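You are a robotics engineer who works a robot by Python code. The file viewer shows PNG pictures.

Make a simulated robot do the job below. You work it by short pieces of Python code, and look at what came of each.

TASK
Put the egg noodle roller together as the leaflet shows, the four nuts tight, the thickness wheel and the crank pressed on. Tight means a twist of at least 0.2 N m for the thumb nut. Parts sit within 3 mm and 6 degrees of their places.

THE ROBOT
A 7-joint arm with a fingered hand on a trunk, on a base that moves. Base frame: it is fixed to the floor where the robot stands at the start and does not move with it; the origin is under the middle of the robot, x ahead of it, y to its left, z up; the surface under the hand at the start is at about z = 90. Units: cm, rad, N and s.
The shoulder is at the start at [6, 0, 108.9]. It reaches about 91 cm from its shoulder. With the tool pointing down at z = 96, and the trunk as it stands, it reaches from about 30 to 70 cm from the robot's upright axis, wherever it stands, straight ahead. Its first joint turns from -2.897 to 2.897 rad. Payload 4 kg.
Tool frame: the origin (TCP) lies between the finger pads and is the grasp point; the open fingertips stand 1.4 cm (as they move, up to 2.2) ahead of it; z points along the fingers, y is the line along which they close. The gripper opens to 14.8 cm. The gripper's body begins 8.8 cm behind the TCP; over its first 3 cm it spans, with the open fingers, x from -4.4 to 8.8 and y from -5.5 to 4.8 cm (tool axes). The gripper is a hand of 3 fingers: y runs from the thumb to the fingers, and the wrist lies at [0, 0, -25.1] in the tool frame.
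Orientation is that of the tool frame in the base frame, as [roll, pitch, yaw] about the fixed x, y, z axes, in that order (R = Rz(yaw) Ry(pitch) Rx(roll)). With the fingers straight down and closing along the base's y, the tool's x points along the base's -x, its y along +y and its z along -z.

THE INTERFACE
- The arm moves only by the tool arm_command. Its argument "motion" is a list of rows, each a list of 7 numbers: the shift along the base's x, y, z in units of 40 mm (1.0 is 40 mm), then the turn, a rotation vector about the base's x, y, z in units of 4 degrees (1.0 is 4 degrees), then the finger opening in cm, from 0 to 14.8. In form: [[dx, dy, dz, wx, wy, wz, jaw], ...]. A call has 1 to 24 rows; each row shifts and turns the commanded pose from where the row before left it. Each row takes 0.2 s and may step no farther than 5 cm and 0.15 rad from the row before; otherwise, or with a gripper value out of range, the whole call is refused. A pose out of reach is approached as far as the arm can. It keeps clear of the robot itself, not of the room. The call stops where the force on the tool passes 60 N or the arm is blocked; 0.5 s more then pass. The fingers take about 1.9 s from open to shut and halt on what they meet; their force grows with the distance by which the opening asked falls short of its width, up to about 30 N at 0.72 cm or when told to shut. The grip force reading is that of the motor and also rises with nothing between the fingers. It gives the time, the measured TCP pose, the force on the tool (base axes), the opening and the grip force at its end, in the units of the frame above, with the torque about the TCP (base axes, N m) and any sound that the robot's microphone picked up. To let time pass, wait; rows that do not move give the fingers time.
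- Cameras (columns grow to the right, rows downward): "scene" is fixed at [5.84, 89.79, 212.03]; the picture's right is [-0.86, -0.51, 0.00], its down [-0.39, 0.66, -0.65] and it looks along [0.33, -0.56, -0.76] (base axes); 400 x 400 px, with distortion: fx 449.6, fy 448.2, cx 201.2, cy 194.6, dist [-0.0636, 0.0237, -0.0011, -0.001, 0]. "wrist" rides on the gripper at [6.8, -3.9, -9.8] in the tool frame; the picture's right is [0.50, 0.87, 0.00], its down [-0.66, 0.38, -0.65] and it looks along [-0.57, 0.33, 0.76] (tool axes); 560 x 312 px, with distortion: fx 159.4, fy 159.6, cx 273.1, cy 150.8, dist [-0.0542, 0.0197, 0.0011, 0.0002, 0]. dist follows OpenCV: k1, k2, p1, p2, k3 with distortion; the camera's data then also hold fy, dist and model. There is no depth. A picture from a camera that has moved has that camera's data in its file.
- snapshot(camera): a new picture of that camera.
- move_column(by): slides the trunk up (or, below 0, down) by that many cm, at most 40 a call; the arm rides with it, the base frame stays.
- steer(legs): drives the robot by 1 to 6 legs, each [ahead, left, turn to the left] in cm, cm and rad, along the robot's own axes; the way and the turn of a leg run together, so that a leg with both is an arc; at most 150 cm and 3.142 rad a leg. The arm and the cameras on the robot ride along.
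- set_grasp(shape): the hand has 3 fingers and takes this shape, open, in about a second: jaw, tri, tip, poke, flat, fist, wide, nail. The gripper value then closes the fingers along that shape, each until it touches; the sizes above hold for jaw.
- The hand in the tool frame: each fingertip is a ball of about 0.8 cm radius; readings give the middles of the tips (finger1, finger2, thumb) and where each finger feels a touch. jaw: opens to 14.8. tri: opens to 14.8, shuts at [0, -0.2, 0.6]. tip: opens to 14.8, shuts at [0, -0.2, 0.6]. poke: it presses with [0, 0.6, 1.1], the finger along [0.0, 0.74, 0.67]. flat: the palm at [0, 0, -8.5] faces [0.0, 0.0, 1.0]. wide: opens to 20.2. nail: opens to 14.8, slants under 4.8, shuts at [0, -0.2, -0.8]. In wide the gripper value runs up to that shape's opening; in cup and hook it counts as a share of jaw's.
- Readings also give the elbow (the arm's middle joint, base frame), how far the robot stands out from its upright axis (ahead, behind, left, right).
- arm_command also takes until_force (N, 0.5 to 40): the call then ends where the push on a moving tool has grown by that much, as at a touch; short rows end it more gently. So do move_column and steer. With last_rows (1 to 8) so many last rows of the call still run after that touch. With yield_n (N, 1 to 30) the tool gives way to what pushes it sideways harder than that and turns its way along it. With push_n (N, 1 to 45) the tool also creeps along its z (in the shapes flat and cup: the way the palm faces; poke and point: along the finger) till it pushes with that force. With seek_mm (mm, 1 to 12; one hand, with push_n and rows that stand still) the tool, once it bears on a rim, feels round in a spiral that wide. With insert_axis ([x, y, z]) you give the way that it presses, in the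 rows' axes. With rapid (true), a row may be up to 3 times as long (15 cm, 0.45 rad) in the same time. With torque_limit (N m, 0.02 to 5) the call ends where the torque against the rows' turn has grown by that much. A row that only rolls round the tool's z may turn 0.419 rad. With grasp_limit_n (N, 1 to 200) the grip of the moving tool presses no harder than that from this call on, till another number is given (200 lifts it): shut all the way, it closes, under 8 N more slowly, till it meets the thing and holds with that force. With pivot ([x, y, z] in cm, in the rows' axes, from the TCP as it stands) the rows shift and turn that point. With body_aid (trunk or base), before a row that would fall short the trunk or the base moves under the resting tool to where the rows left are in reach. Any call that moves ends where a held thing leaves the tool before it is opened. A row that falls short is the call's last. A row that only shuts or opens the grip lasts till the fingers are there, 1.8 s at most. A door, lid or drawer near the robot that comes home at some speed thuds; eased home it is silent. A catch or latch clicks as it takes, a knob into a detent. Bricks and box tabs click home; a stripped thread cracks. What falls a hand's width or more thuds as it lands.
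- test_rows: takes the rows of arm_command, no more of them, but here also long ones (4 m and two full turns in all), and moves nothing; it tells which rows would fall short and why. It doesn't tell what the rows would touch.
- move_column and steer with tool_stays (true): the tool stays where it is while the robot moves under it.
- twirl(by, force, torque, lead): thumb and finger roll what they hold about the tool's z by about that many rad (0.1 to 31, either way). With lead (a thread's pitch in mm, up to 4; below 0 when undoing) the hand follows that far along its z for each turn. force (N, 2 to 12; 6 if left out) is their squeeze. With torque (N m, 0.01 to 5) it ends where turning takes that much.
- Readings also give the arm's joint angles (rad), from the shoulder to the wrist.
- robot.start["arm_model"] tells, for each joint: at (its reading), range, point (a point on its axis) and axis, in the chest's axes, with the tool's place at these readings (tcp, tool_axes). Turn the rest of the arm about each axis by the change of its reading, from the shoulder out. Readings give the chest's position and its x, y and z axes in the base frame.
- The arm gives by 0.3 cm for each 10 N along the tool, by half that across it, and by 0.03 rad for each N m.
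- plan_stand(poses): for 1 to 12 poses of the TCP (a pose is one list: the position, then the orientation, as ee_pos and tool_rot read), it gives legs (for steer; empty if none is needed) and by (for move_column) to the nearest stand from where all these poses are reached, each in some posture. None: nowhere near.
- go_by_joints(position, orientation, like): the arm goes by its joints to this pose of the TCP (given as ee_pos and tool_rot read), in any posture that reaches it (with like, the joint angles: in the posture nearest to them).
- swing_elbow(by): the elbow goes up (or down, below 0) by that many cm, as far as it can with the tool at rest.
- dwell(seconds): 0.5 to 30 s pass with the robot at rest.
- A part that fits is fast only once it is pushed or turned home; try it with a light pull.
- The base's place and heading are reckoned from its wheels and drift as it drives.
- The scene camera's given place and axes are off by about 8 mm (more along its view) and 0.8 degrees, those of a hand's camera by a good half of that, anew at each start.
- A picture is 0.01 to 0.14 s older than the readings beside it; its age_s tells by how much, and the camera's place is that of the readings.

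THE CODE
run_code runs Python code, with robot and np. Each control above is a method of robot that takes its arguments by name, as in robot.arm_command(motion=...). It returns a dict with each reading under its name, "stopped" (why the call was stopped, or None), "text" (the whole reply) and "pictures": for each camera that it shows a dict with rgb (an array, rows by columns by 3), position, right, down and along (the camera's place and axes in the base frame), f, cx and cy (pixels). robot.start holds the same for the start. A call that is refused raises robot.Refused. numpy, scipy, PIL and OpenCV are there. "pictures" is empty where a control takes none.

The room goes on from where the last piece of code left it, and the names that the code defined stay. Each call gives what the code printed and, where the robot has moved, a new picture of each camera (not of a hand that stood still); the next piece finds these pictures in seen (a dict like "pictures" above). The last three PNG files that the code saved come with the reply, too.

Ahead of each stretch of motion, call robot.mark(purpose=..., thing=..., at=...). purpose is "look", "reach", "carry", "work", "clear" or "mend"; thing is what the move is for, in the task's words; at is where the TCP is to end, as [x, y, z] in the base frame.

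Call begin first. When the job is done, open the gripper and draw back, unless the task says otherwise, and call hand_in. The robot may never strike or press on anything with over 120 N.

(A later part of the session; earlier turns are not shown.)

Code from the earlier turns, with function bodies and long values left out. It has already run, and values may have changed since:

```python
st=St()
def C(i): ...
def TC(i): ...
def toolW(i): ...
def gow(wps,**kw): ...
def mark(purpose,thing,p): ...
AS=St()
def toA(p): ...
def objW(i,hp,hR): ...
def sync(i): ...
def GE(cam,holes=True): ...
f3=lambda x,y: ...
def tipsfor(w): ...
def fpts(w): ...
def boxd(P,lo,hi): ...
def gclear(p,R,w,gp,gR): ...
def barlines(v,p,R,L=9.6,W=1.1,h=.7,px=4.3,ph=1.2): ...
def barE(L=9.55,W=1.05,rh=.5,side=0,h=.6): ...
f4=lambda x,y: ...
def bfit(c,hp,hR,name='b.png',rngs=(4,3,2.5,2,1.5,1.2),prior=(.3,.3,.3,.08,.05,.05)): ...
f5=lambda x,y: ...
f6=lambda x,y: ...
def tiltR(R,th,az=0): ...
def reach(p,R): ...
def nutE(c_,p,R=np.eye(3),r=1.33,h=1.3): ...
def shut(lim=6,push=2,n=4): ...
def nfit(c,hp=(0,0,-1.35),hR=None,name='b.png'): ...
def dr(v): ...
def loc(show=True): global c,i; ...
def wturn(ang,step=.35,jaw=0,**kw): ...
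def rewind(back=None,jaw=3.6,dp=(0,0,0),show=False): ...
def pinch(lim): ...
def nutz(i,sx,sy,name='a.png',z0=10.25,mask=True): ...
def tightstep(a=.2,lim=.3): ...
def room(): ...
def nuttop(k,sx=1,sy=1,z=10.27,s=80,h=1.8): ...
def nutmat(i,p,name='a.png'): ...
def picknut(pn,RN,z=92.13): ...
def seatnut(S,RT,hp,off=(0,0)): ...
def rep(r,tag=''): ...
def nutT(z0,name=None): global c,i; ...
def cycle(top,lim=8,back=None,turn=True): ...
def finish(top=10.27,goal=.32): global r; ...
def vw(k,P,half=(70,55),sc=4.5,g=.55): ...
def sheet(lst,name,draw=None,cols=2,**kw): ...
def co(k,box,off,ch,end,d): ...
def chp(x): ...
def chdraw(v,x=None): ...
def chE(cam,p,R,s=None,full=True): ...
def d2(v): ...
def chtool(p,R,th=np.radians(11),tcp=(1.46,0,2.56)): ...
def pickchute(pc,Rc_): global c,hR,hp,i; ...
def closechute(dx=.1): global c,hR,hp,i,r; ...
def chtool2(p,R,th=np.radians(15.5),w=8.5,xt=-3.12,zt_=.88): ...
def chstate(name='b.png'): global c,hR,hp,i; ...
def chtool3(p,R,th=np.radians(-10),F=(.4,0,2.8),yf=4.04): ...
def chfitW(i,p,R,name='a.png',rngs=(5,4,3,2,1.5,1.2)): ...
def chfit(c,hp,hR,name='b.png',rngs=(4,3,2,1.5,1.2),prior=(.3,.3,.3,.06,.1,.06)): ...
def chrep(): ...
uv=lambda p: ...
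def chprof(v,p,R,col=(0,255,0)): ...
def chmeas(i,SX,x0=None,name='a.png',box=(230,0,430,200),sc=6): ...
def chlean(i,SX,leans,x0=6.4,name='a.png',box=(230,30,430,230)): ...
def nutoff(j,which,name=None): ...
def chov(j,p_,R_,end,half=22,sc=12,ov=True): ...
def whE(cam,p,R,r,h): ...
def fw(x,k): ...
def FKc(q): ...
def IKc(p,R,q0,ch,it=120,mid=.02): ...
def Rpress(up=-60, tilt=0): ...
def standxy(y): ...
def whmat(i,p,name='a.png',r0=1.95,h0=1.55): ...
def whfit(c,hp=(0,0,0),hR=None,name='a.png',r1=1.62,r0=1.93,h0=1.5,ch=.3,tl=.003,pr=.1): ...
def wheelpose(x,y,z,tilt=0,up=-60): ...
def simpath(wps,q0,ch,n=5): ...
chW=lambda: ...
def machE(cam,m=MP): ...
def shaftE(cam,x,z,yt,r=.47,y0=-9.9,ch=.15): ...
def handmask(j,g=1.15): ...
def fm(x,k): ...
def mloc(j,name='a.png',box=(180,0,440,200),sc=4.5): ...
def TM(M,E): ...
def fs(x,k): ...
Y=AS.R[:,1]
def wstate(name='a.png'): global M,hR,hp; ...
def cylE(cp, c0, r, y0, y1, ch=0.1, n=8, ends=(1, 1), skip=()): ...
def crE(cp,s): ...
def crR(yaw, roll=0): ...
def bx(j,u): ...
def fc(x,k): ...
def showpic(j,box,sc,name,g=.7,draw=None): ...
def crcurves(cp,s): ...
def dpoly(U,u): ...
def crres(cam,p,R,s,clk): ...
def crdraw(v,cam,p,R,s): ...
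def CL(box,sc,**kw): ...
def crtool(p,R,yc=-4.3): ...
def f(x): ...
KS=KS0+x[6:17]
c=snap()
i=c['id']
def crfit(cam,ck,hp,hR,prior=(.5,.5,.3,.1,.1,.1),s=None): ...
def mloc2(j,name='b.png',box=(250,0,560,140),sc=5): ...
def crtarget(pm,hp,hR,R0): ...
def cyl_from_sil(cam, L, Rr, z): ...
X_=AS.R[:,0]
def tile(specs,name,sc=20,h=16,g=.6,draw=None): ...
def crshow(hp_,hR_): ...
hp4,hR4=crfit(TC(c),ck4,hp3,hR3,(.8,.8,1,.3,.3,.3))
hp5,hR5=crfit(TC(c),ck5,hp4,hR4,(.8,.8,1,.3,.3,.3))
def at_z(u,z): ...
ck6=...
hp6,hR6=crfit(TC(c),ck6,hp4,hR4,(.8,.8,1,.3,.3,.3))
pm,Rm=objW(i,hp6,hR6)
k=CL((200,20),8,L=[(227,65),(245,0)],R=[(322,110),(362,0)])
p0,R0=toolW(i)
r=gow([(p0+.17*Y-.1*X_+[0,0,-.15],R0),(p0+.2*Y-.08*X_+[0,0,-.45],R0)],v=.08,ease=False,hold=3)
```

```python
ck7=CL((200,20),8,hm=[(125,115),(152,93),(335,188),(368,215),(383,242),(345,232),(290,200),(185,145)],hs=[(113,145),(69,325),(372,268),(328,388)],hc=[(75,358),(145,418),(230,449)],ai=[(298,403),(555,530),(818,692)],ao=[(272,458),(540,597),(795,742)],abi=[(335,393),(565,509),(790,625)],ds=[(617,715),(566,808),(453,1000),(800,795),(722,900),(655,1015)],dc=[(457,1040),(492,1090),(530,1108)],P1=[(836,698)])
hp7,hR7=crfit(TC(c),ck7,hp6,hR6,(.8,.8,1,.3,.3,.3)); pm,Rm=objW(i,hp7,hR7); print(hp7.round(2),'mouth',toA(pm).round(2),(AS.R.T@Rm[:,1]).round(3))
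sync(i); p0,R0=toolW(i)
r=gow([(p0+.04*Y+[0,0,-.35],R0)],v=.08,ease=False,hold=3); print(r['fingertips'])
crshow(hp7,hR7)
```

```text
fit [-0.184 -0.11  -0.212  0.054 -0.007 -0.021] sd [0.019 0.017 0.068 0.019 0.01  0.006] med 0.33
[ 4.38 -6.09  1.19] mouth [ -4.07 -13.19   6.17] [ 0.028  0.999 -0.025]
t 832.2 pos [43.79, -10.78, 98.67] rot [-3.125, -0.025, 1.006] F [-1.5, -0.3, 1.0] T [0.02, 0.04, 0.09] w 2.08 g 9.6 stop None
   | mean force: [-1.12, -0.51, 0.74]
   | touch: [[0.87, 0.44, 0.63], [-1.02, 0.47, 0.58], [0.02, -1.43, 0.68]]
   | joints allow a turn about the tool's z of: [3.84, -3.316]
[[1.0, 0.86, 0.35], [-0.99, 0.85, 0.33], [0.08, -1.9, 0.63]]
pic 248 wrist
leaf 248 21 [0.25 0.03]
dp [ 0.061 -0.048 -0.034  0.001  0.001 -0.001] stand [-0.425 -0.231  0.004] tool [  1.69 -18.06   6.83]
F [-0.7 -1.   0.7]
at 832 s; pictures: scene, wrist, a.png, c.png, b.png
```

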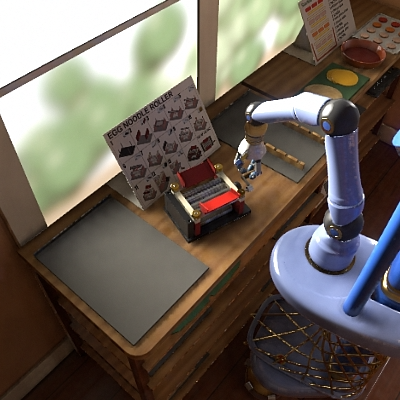

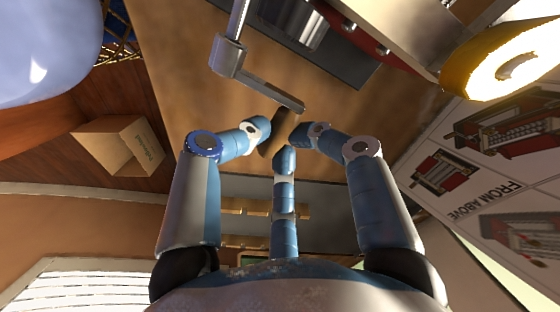

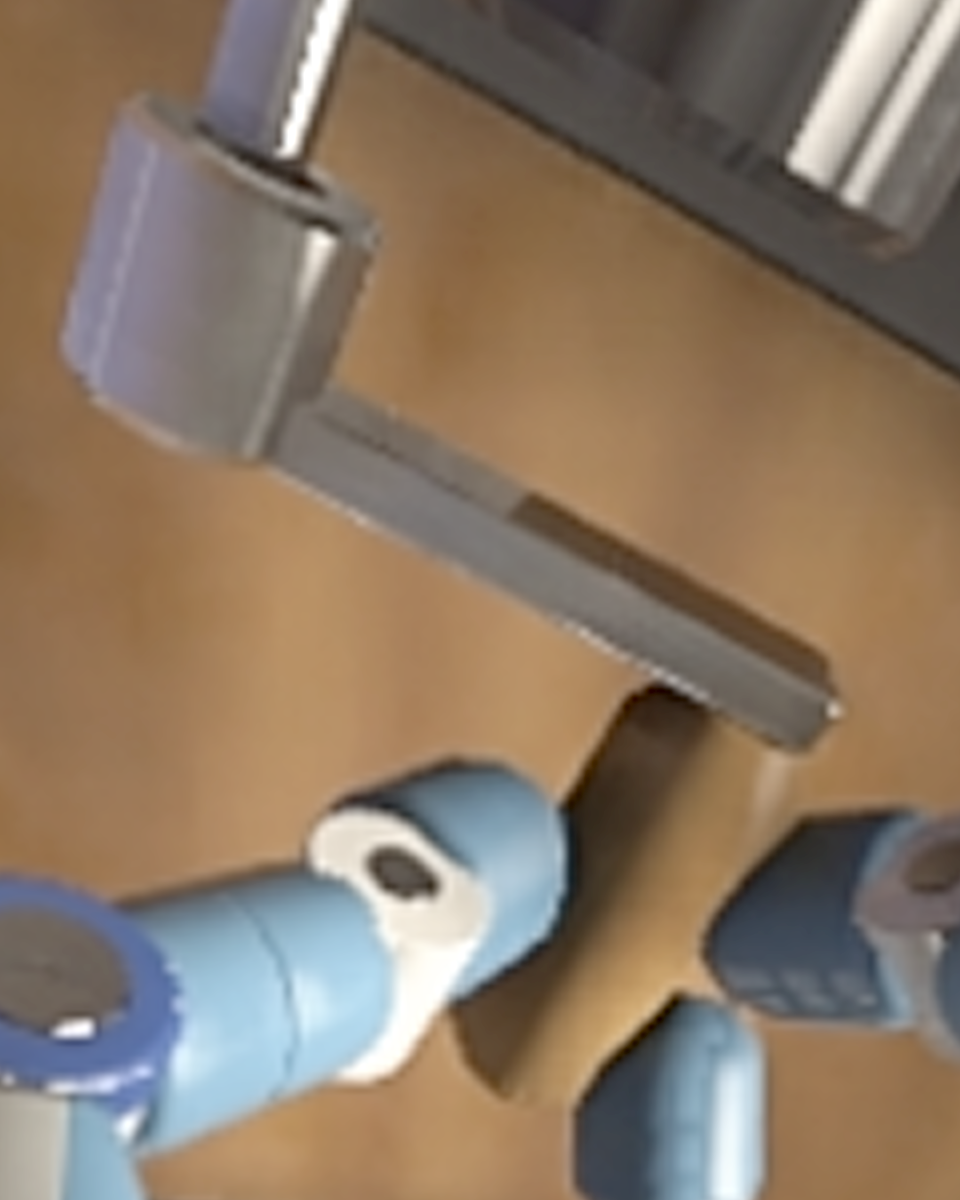

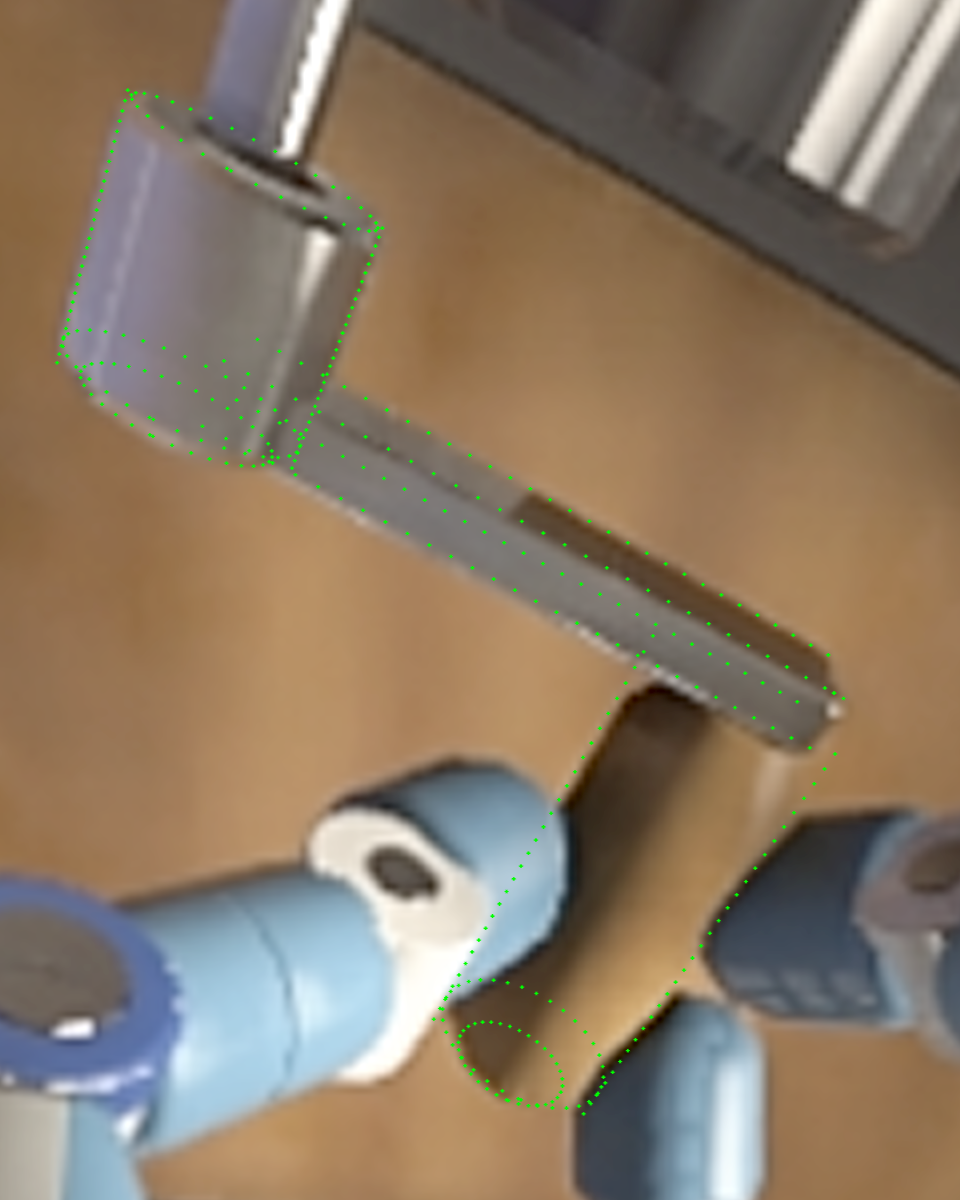

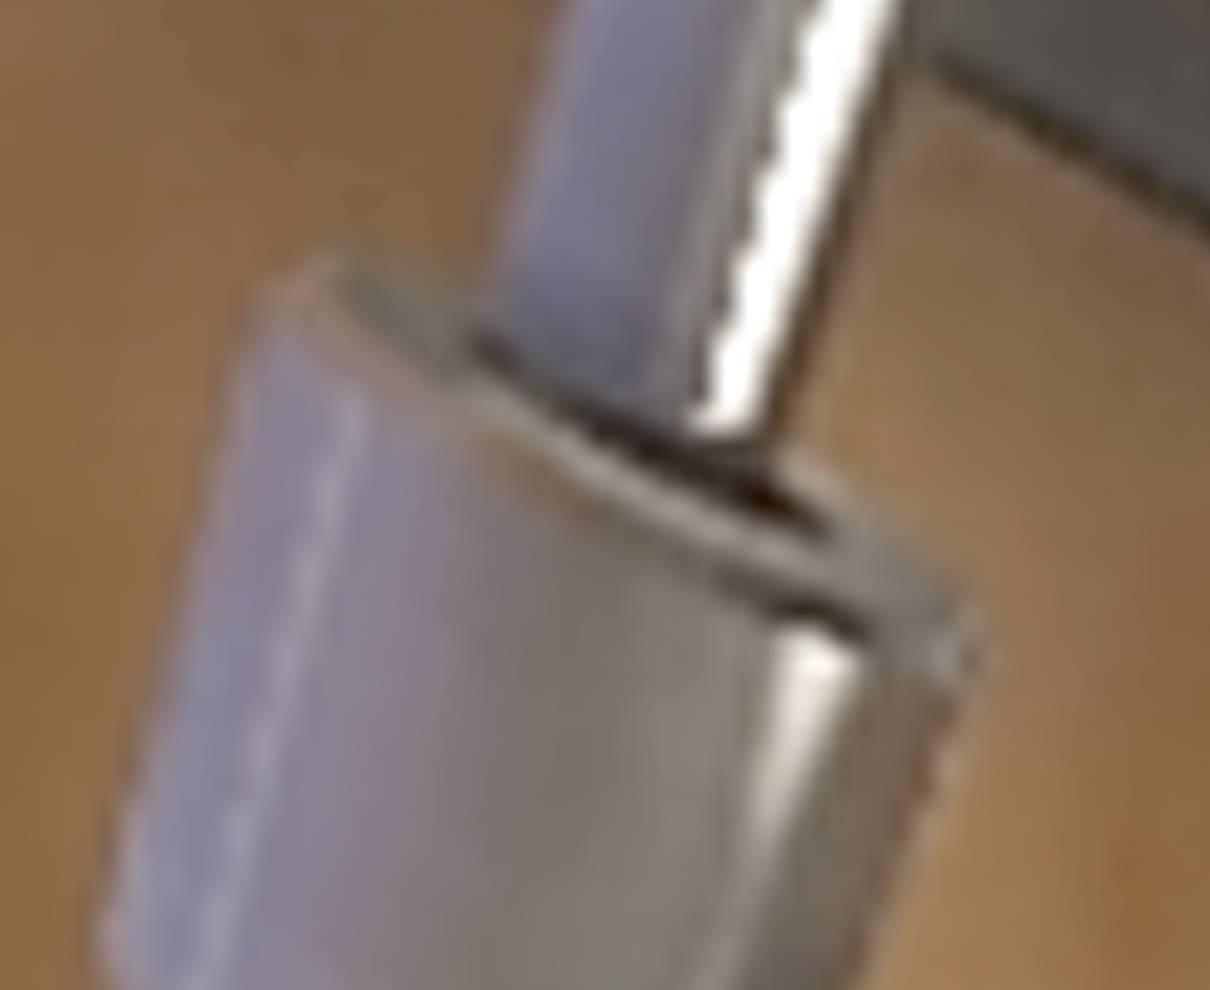

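```python
sync(i); p0,R0=toolW(i)
r=gow([(p0+.25*Y+.08*X_,R0)],v=.07,ease=False,hold=3,until_force=3.5); print(r['fingertips'])
crshow(hp7,hR7)
```

```text
t 833.8 pos [44.08, -10.56, 98.5] rot [-3.127, -0.025, 1.007] F [-1.1, -2.1, 0.0] T [0.04, -0.02, 0.09] w 2.09 g 9.6 stop None
   | mean force: [-0.32, -1.7, 0.31]
   | touch: [[0.94, 0.48, 0.48], [-1.03, 0.45, 0.63], [0.05, -1.33, 0.58]]
   | joints allow a turn about the tool's z of: [3.84, -3.316]
[[0.88, 0.87, 0.39], [-0.99, 0.85, 0.33], [-0.01, -1.79, 0.57]]
pic 249 wrist
leaf 249 21 [0.24 0.02]
dp [ 0.025 -0.042 -0.055  0.     0.001 -0.001] stand [-0.419 -0.222  0.004] tool [  1.79 -17.78   6.75]
F [ 0.5 -1.6  0.3]
at 834 s; pictures: scene, wrist, a.png, c.png, b.png
```

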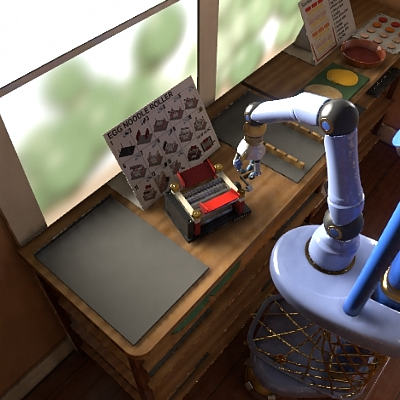

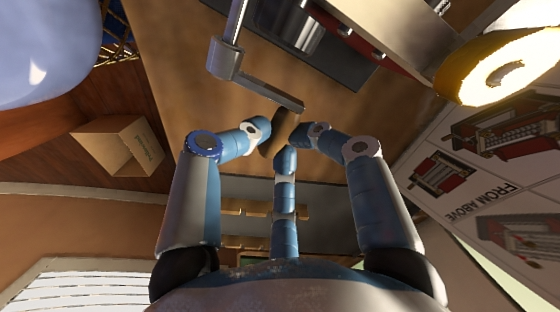

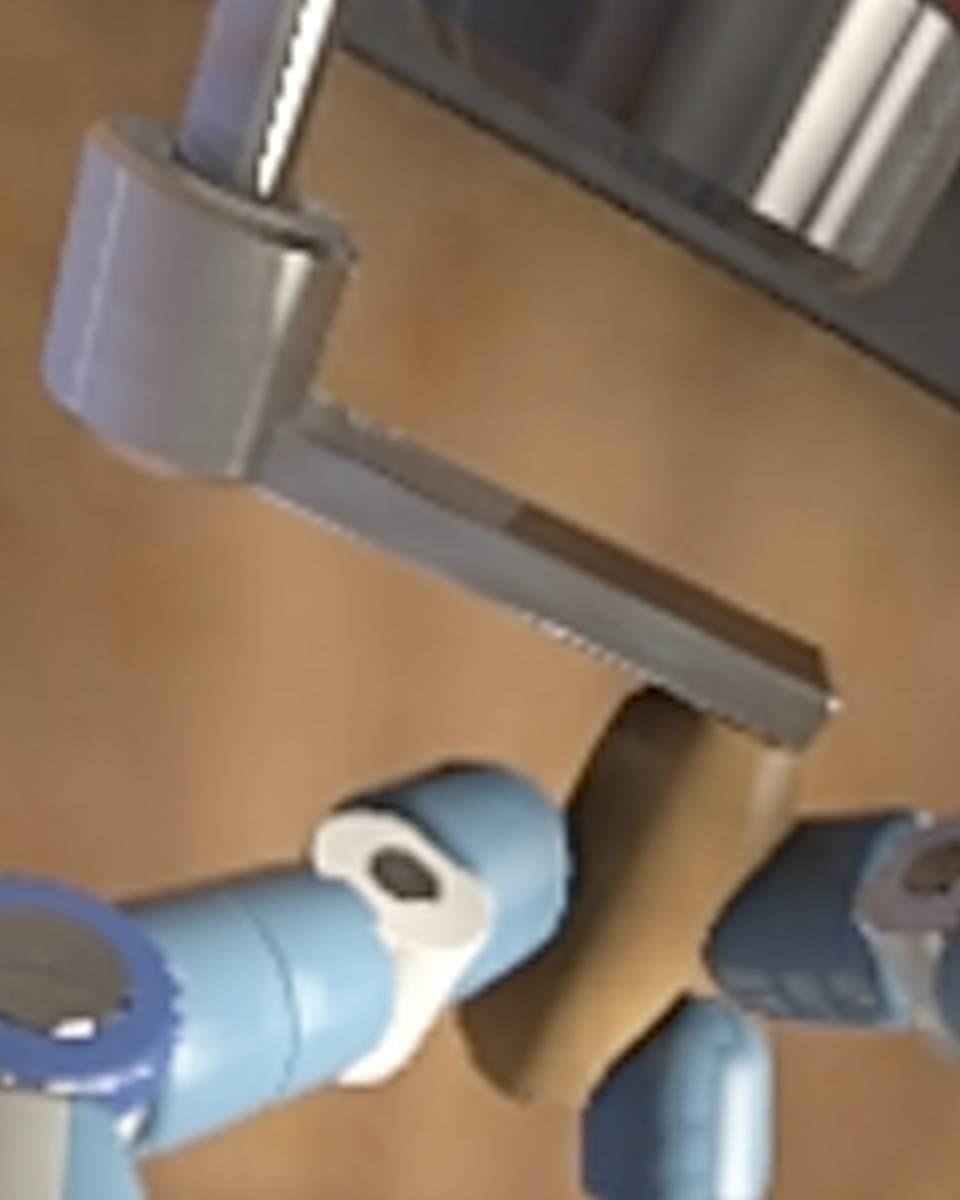

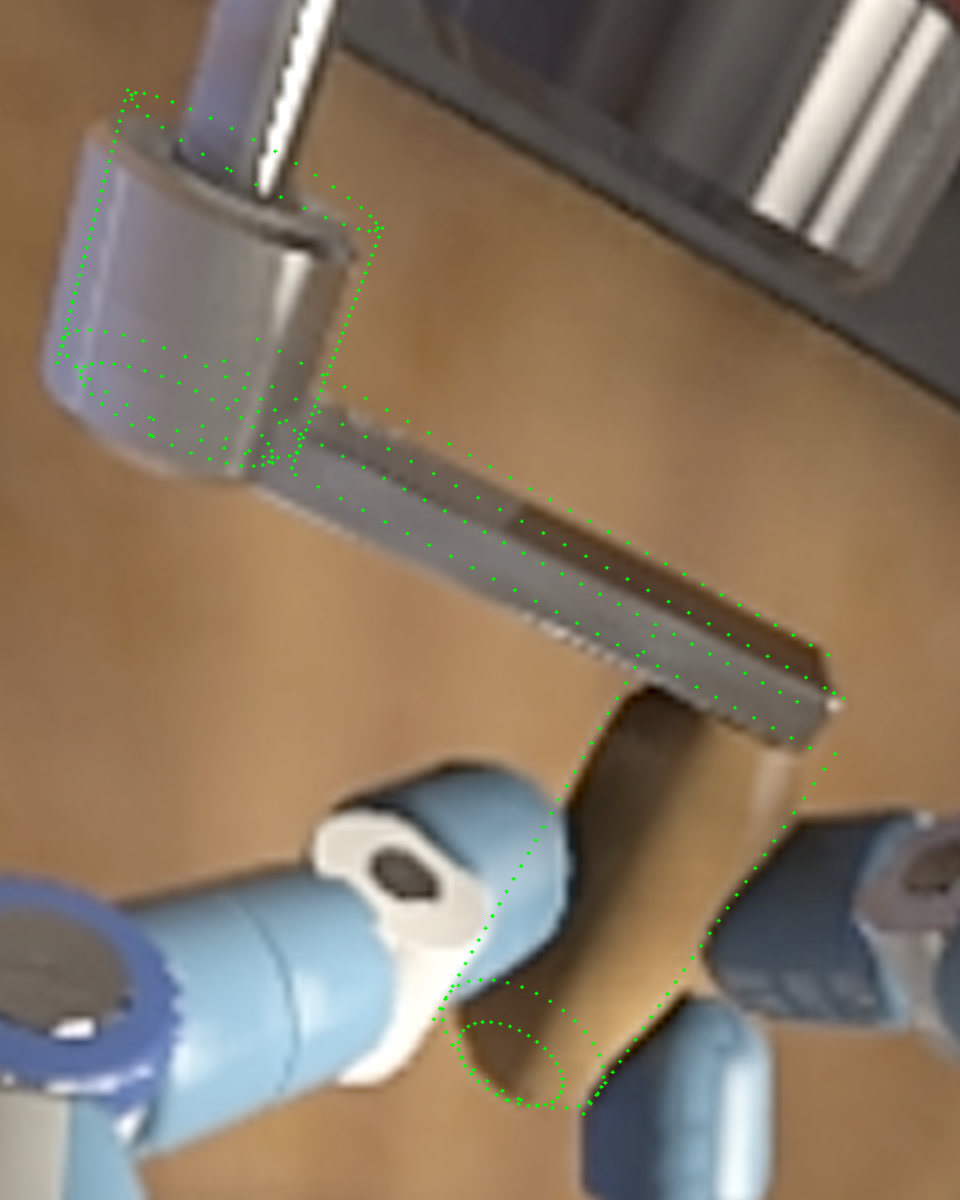

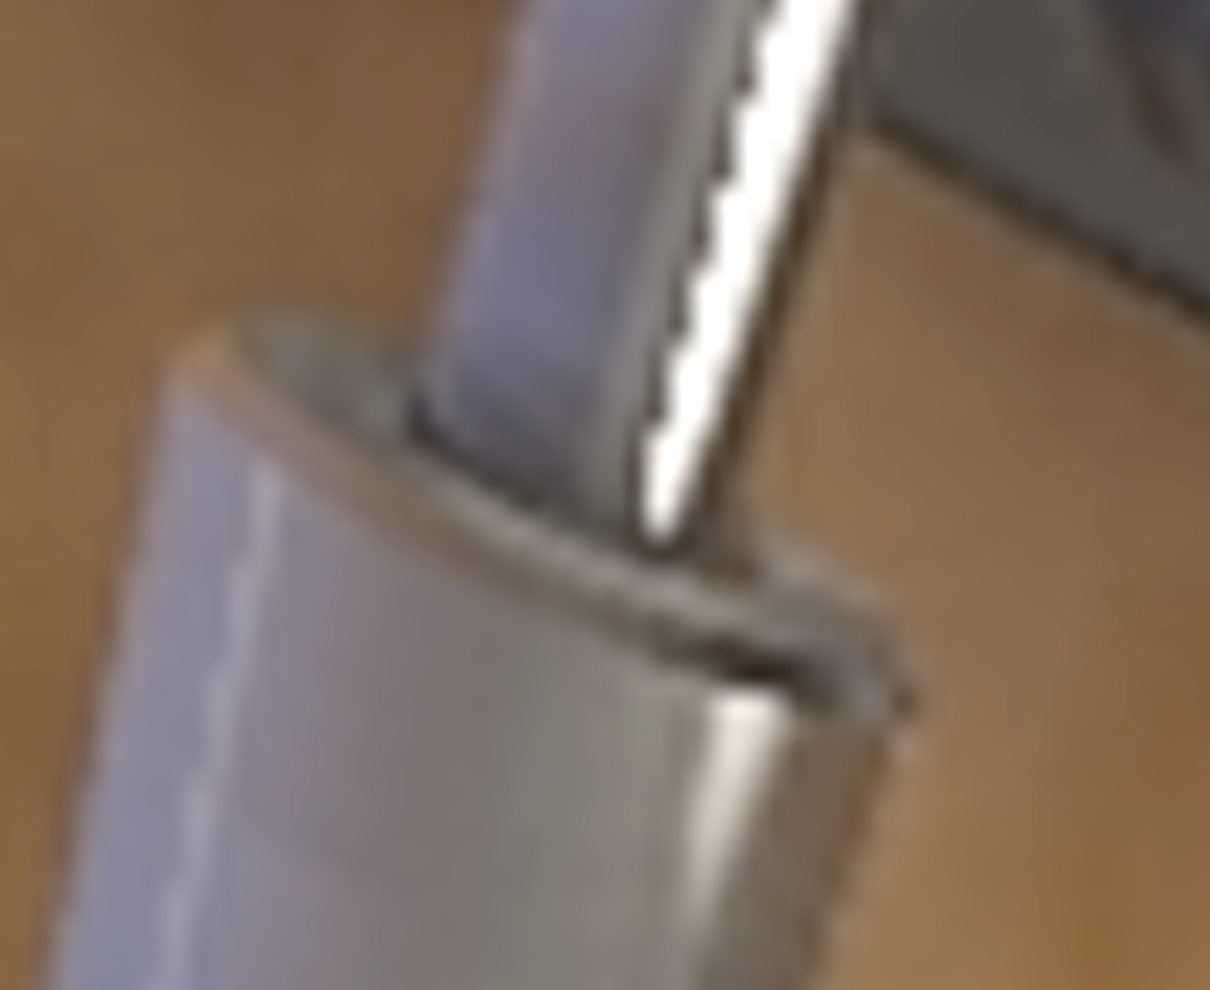

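```python
ck8=CL((200,20),8,hm=[(88,137),(115,116),(155,121),(305,205),(342,235),(357,260),(320,258),(230,220),(140,172)],hs=[(78,175),(43,365),(347,290),(308,405)],hc=[(50,398),(122,452),(205,478)],ai=[(282,425),(520,530),(815,688)],ao=[(255,485),(530,610),(795,748)],abi=[(325,403),(520,503),(790,632)],ds=[(612,722),(570,812),(460,1008),(800,800),(722,905),(655,1020)],dc=[(463,1045),(497,1090),(535,1108)],P1=[(836,706)])
hp8,hR8=crfit(TC(c),ck8,hp7,hR7,(.8,.8,1,.3,.3,.3)); pm,Rm=objW(i,hp8,hR8); print(hp8.round(2),'mouth',toA(pm).round(2),(AS.R.T@Rm[:,1]).round(3),'handle',(hp8+hR8@[0,-4.4,-KS[5]]).round(2))
k=CL((200,20),8,L=[(180,140),(218,0)],R=[(288,180),(345,0)])
print(cyl_from_sil(C(i),k['L'],k['R'],toA(pm)[2]))
```

```text
fit [-0.164 -0.103 -0.375  0.037  0.037 -0.033] sd [0.02  0.017 0.062 0.016 0.01  0.005] med 0.34
[ 4.22 -6.19  0.82] mouth [ -4.13 -13.16   6.14] [-0.008  1.     0.015] handle [ 0.21 -0.51  0.69]
[(np.float64(-4.16), -13.2, np.float64(0.382)), (np.float64(-4.13), -11.5, np.float64(0.378))]
at 834 s; pictures: none, as the robot has not moved
```

```python
sync(i); p0,R0=toolW(i)
r=gow([(p0+.2*Y+[0,0,.2],R0),(p0+.45*Y+[0,0,.35]-.05*X_,R0)],v=.08,ease=False,hold=3,until_force=3.5); print(r['fingertips'])
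crshow(hp8,hR8)
```

```text
t 836.2 pos [44.1, -10.11, 98.88] rot [-3.127, -0.025, 1.009] F [0.1, 0.2, -0.1] T [-0.01, 0.02, 0.03] w 2.06 g 9.1 stop None
   | mean force: [-0.67, 0.17, -0.91]
   | touch: [[0.79, 0.4, 0.67], [-0.98, 0.42, 0.7], [0.0, -1.51, 0.64]]
   | joints allow a turn about the tool's z of: [2.967, -3.316]
[[0.87, 0.88, 0.31], [-0.99, 0.85, 0.33], [-0.03, -1.86, 0.53]]
pic 250 wrist
leaf 250 21 [ 0.11 -0.03]
dp [ 0.05   0.005  0.074 -0.    -0.    -0.   ] stand [-0.418 -0.232  0.005] tool [  1.66 -17.25   7.19]
F [-0.7 -0.2 -0.9]
at 836 s; pictures: scene, wrist, a.png, c.png, b.png
```

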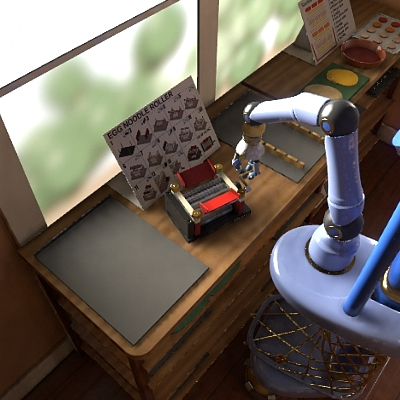

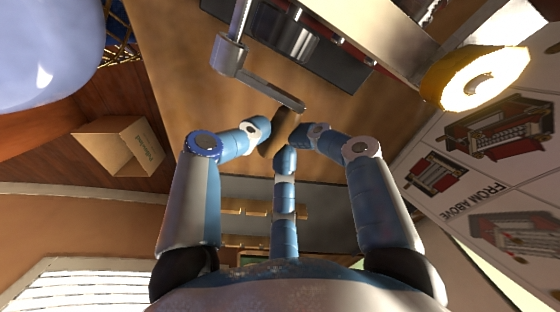

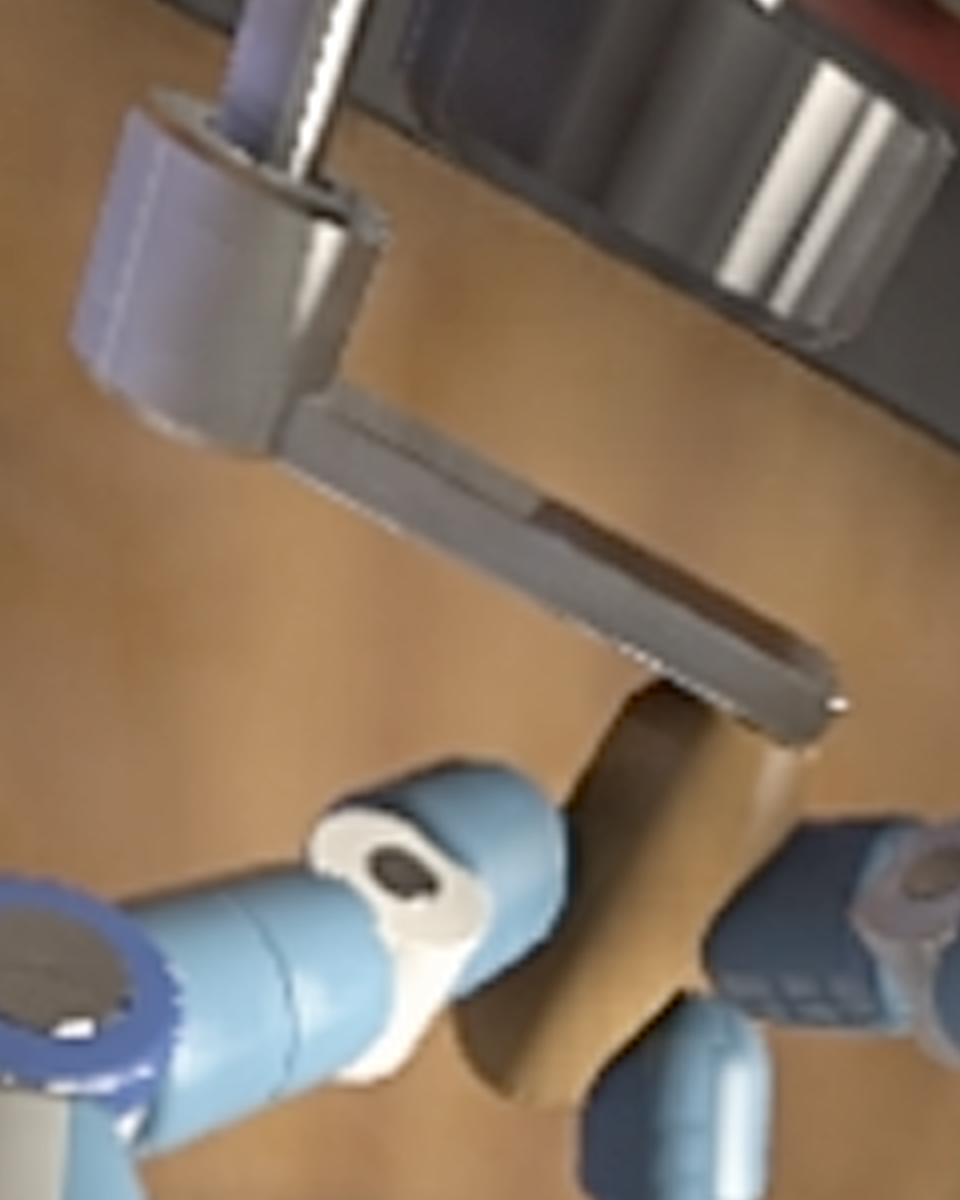

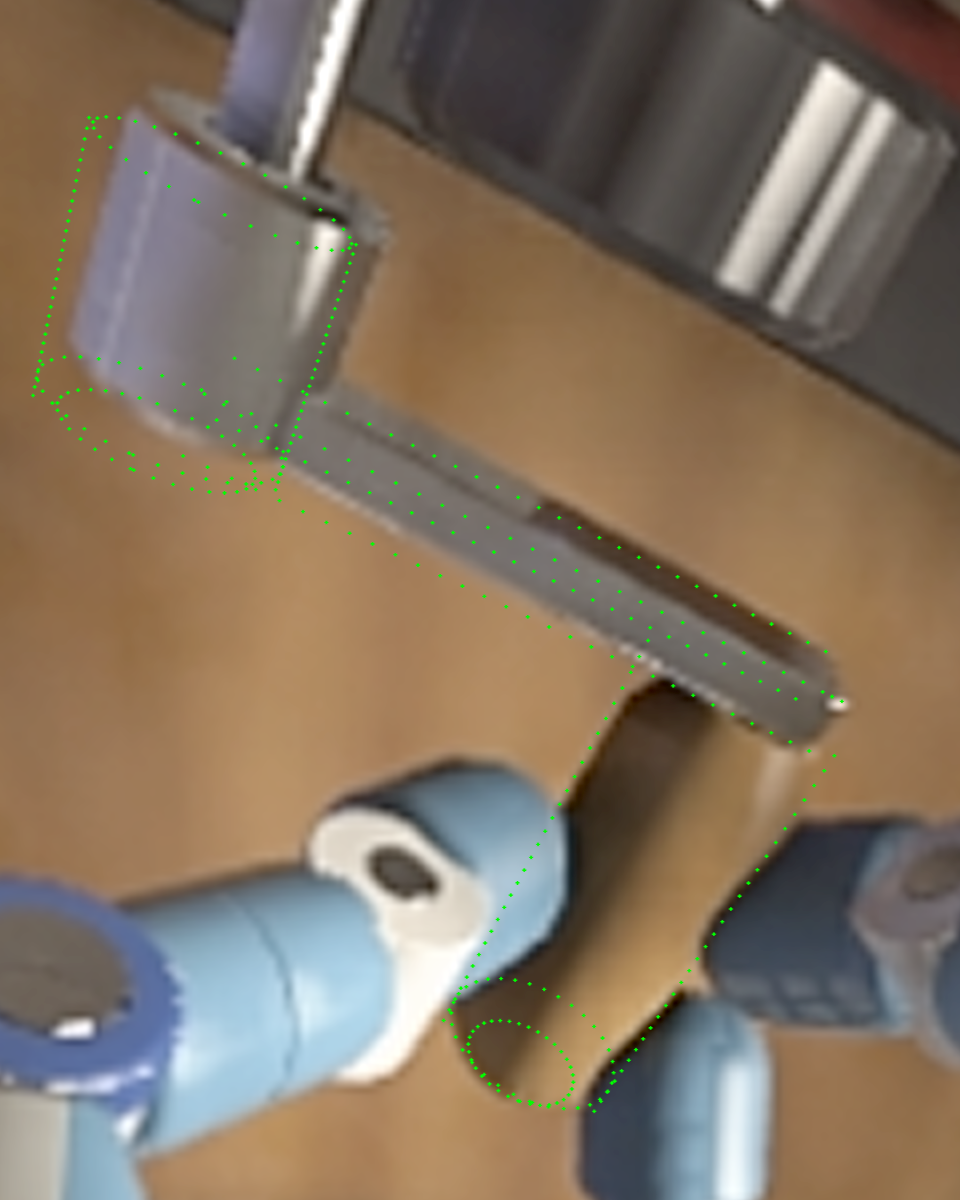

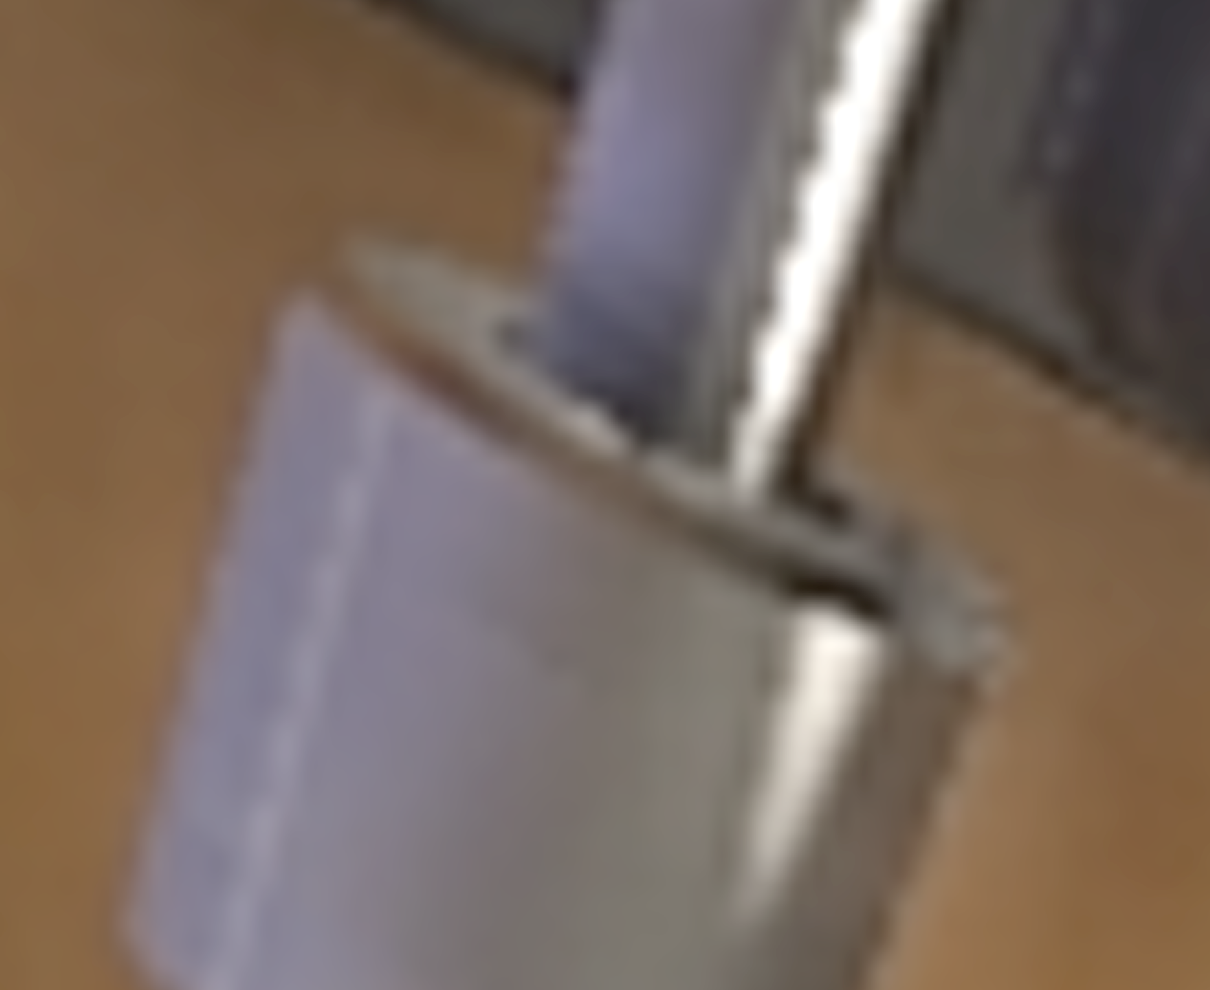

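```python
import inspect
crshow(hp7,hR7)
```

```text
pic 251 wrist
leaf 251 21 [ 0.11 -0.03]
dp [ 0.046  0.003  0.071 -0.    -0.    -0.   ] stand [-0.419 -0.241  0.005] tool [  1.66 -17.26   7.19]
F [-0.7 -0.2 -0.9]
at 836 s; pictures: a.png, c.png, b.png
```

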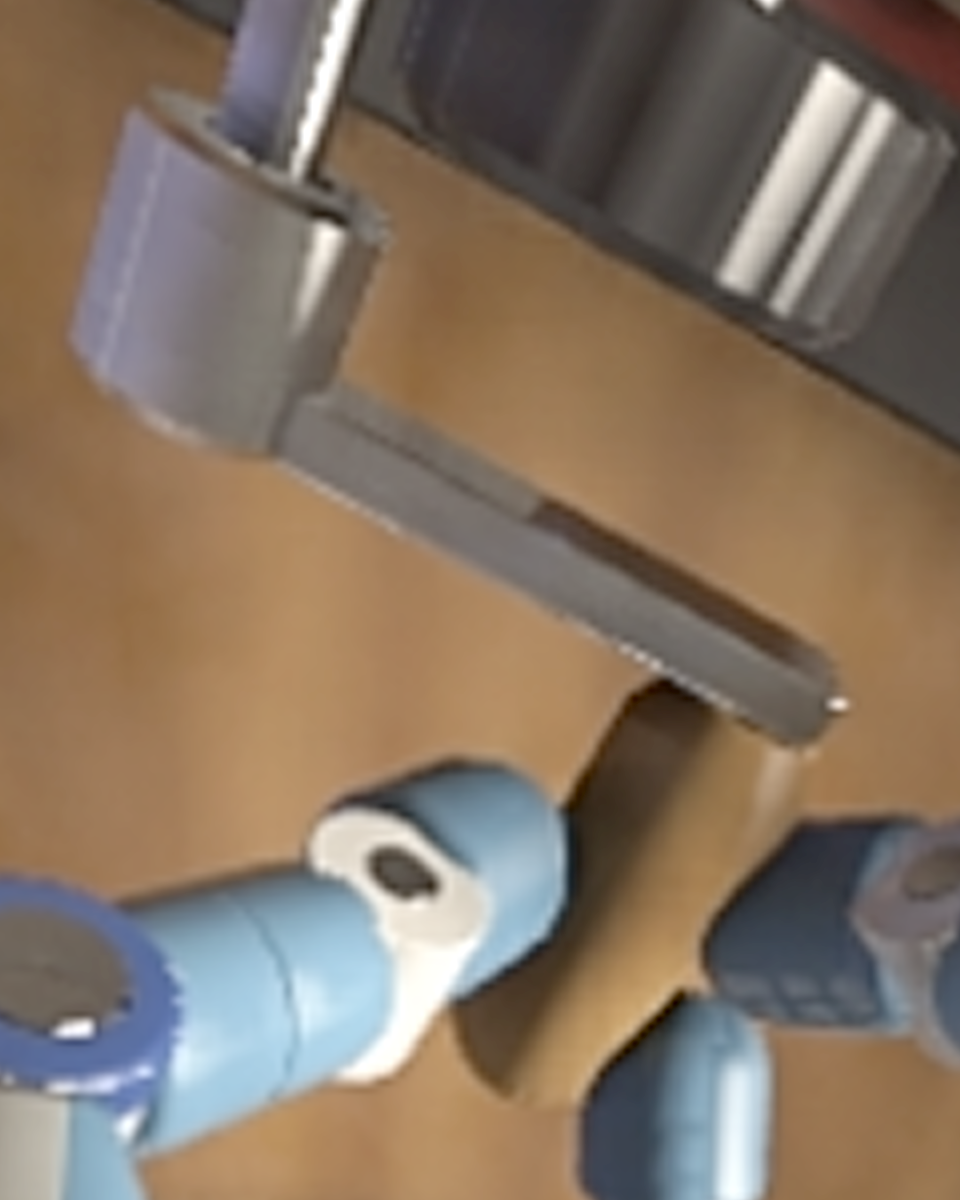

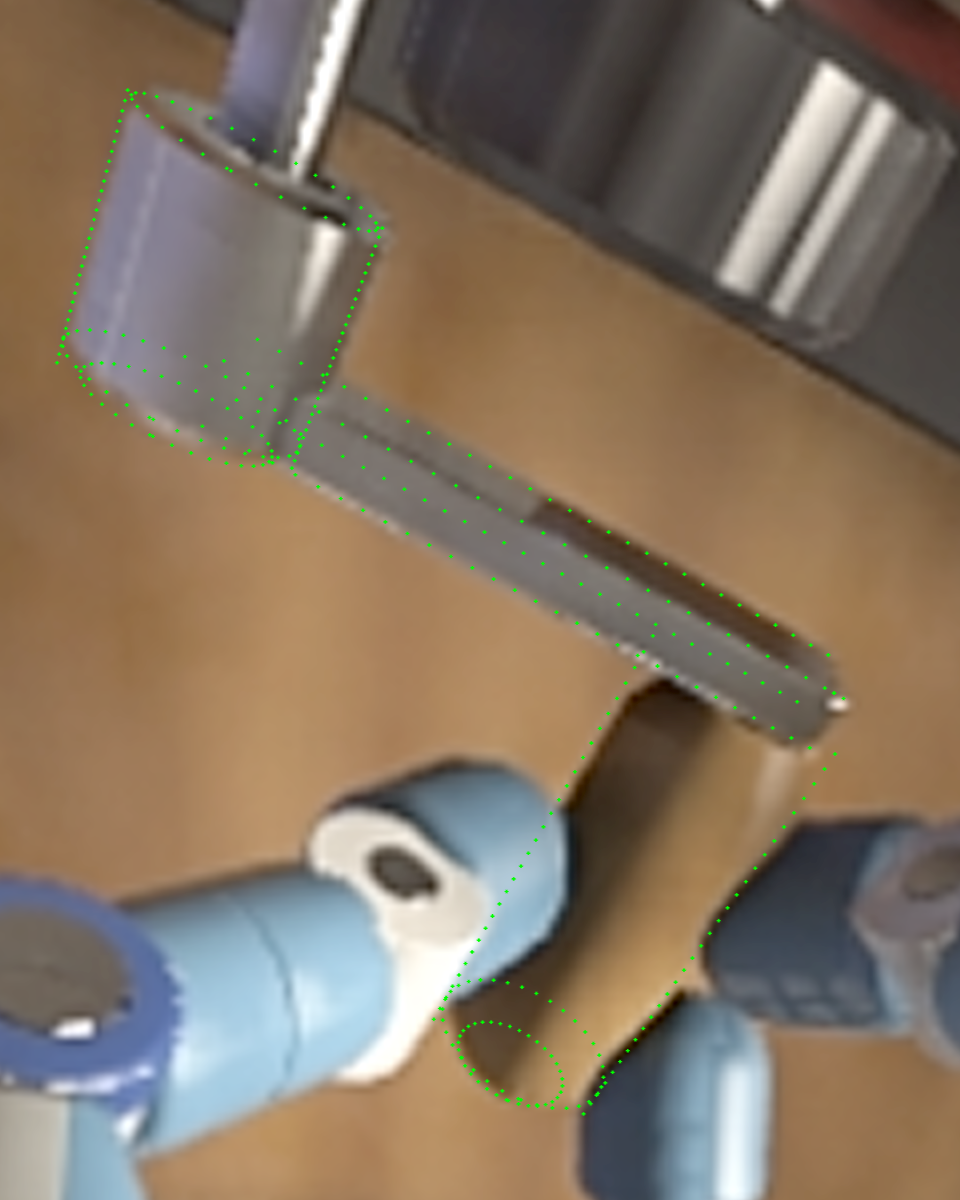

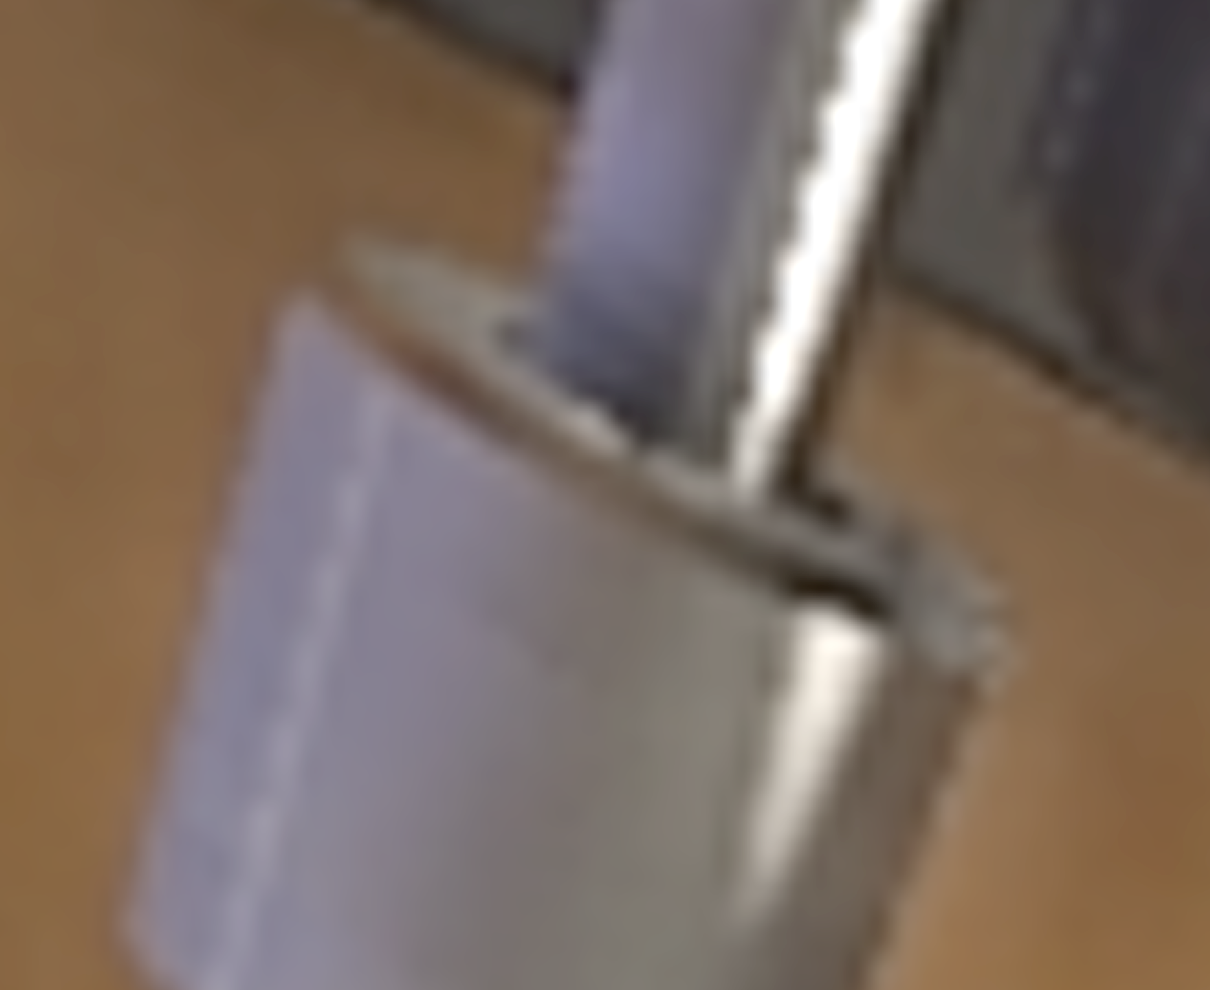

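```python
sync(i); p0,R0=toolW(i)
mark('work','crank',p0+Y*0.9)
gow([(p0+Y*0.9,R0)],v=.08,ease=False,hold=3,until_force=3.5)
crshow(hp7,hR7)
```

```text
t 839.1 pos [44.38, -9.5, 98.99] rot [-3.128, -0.026, 1.006] F [0.2, -1.0, 0.3] T [0.02, 0.06, 0.08] w 2.05 g 9.2 stop stopped in row 12: the force on the tool changed by as much as was asked; the commanded pose now lies on the row's line, as far along as the tool got
   | touch: [[0.86, 0.26, 0.69], [-0.99, 0.37, 0.75], [0.04, -1.45, 0.78]]
   | joints allow a turn about the tool's z of: [2.967, -3.316]
   | heard: snap
   | stopped in row 12: the force on the tool changed by as much as was asked; the commanded pose now lies on the row's line, as far along as the tool got
pic 252 wrist
leaf 252 21 [ 0.2  -0.04]
dp [ 0.028 -0.036  0.016 -0.     0.    -0.001] stand [-0.444 -0.264  0.007] tool [  1.76 -16.65   7.17]
F [ 0.7 -0.8  0.3]
at 839 s; pictures: scene, wrist, a.png, c.png, b.png
```

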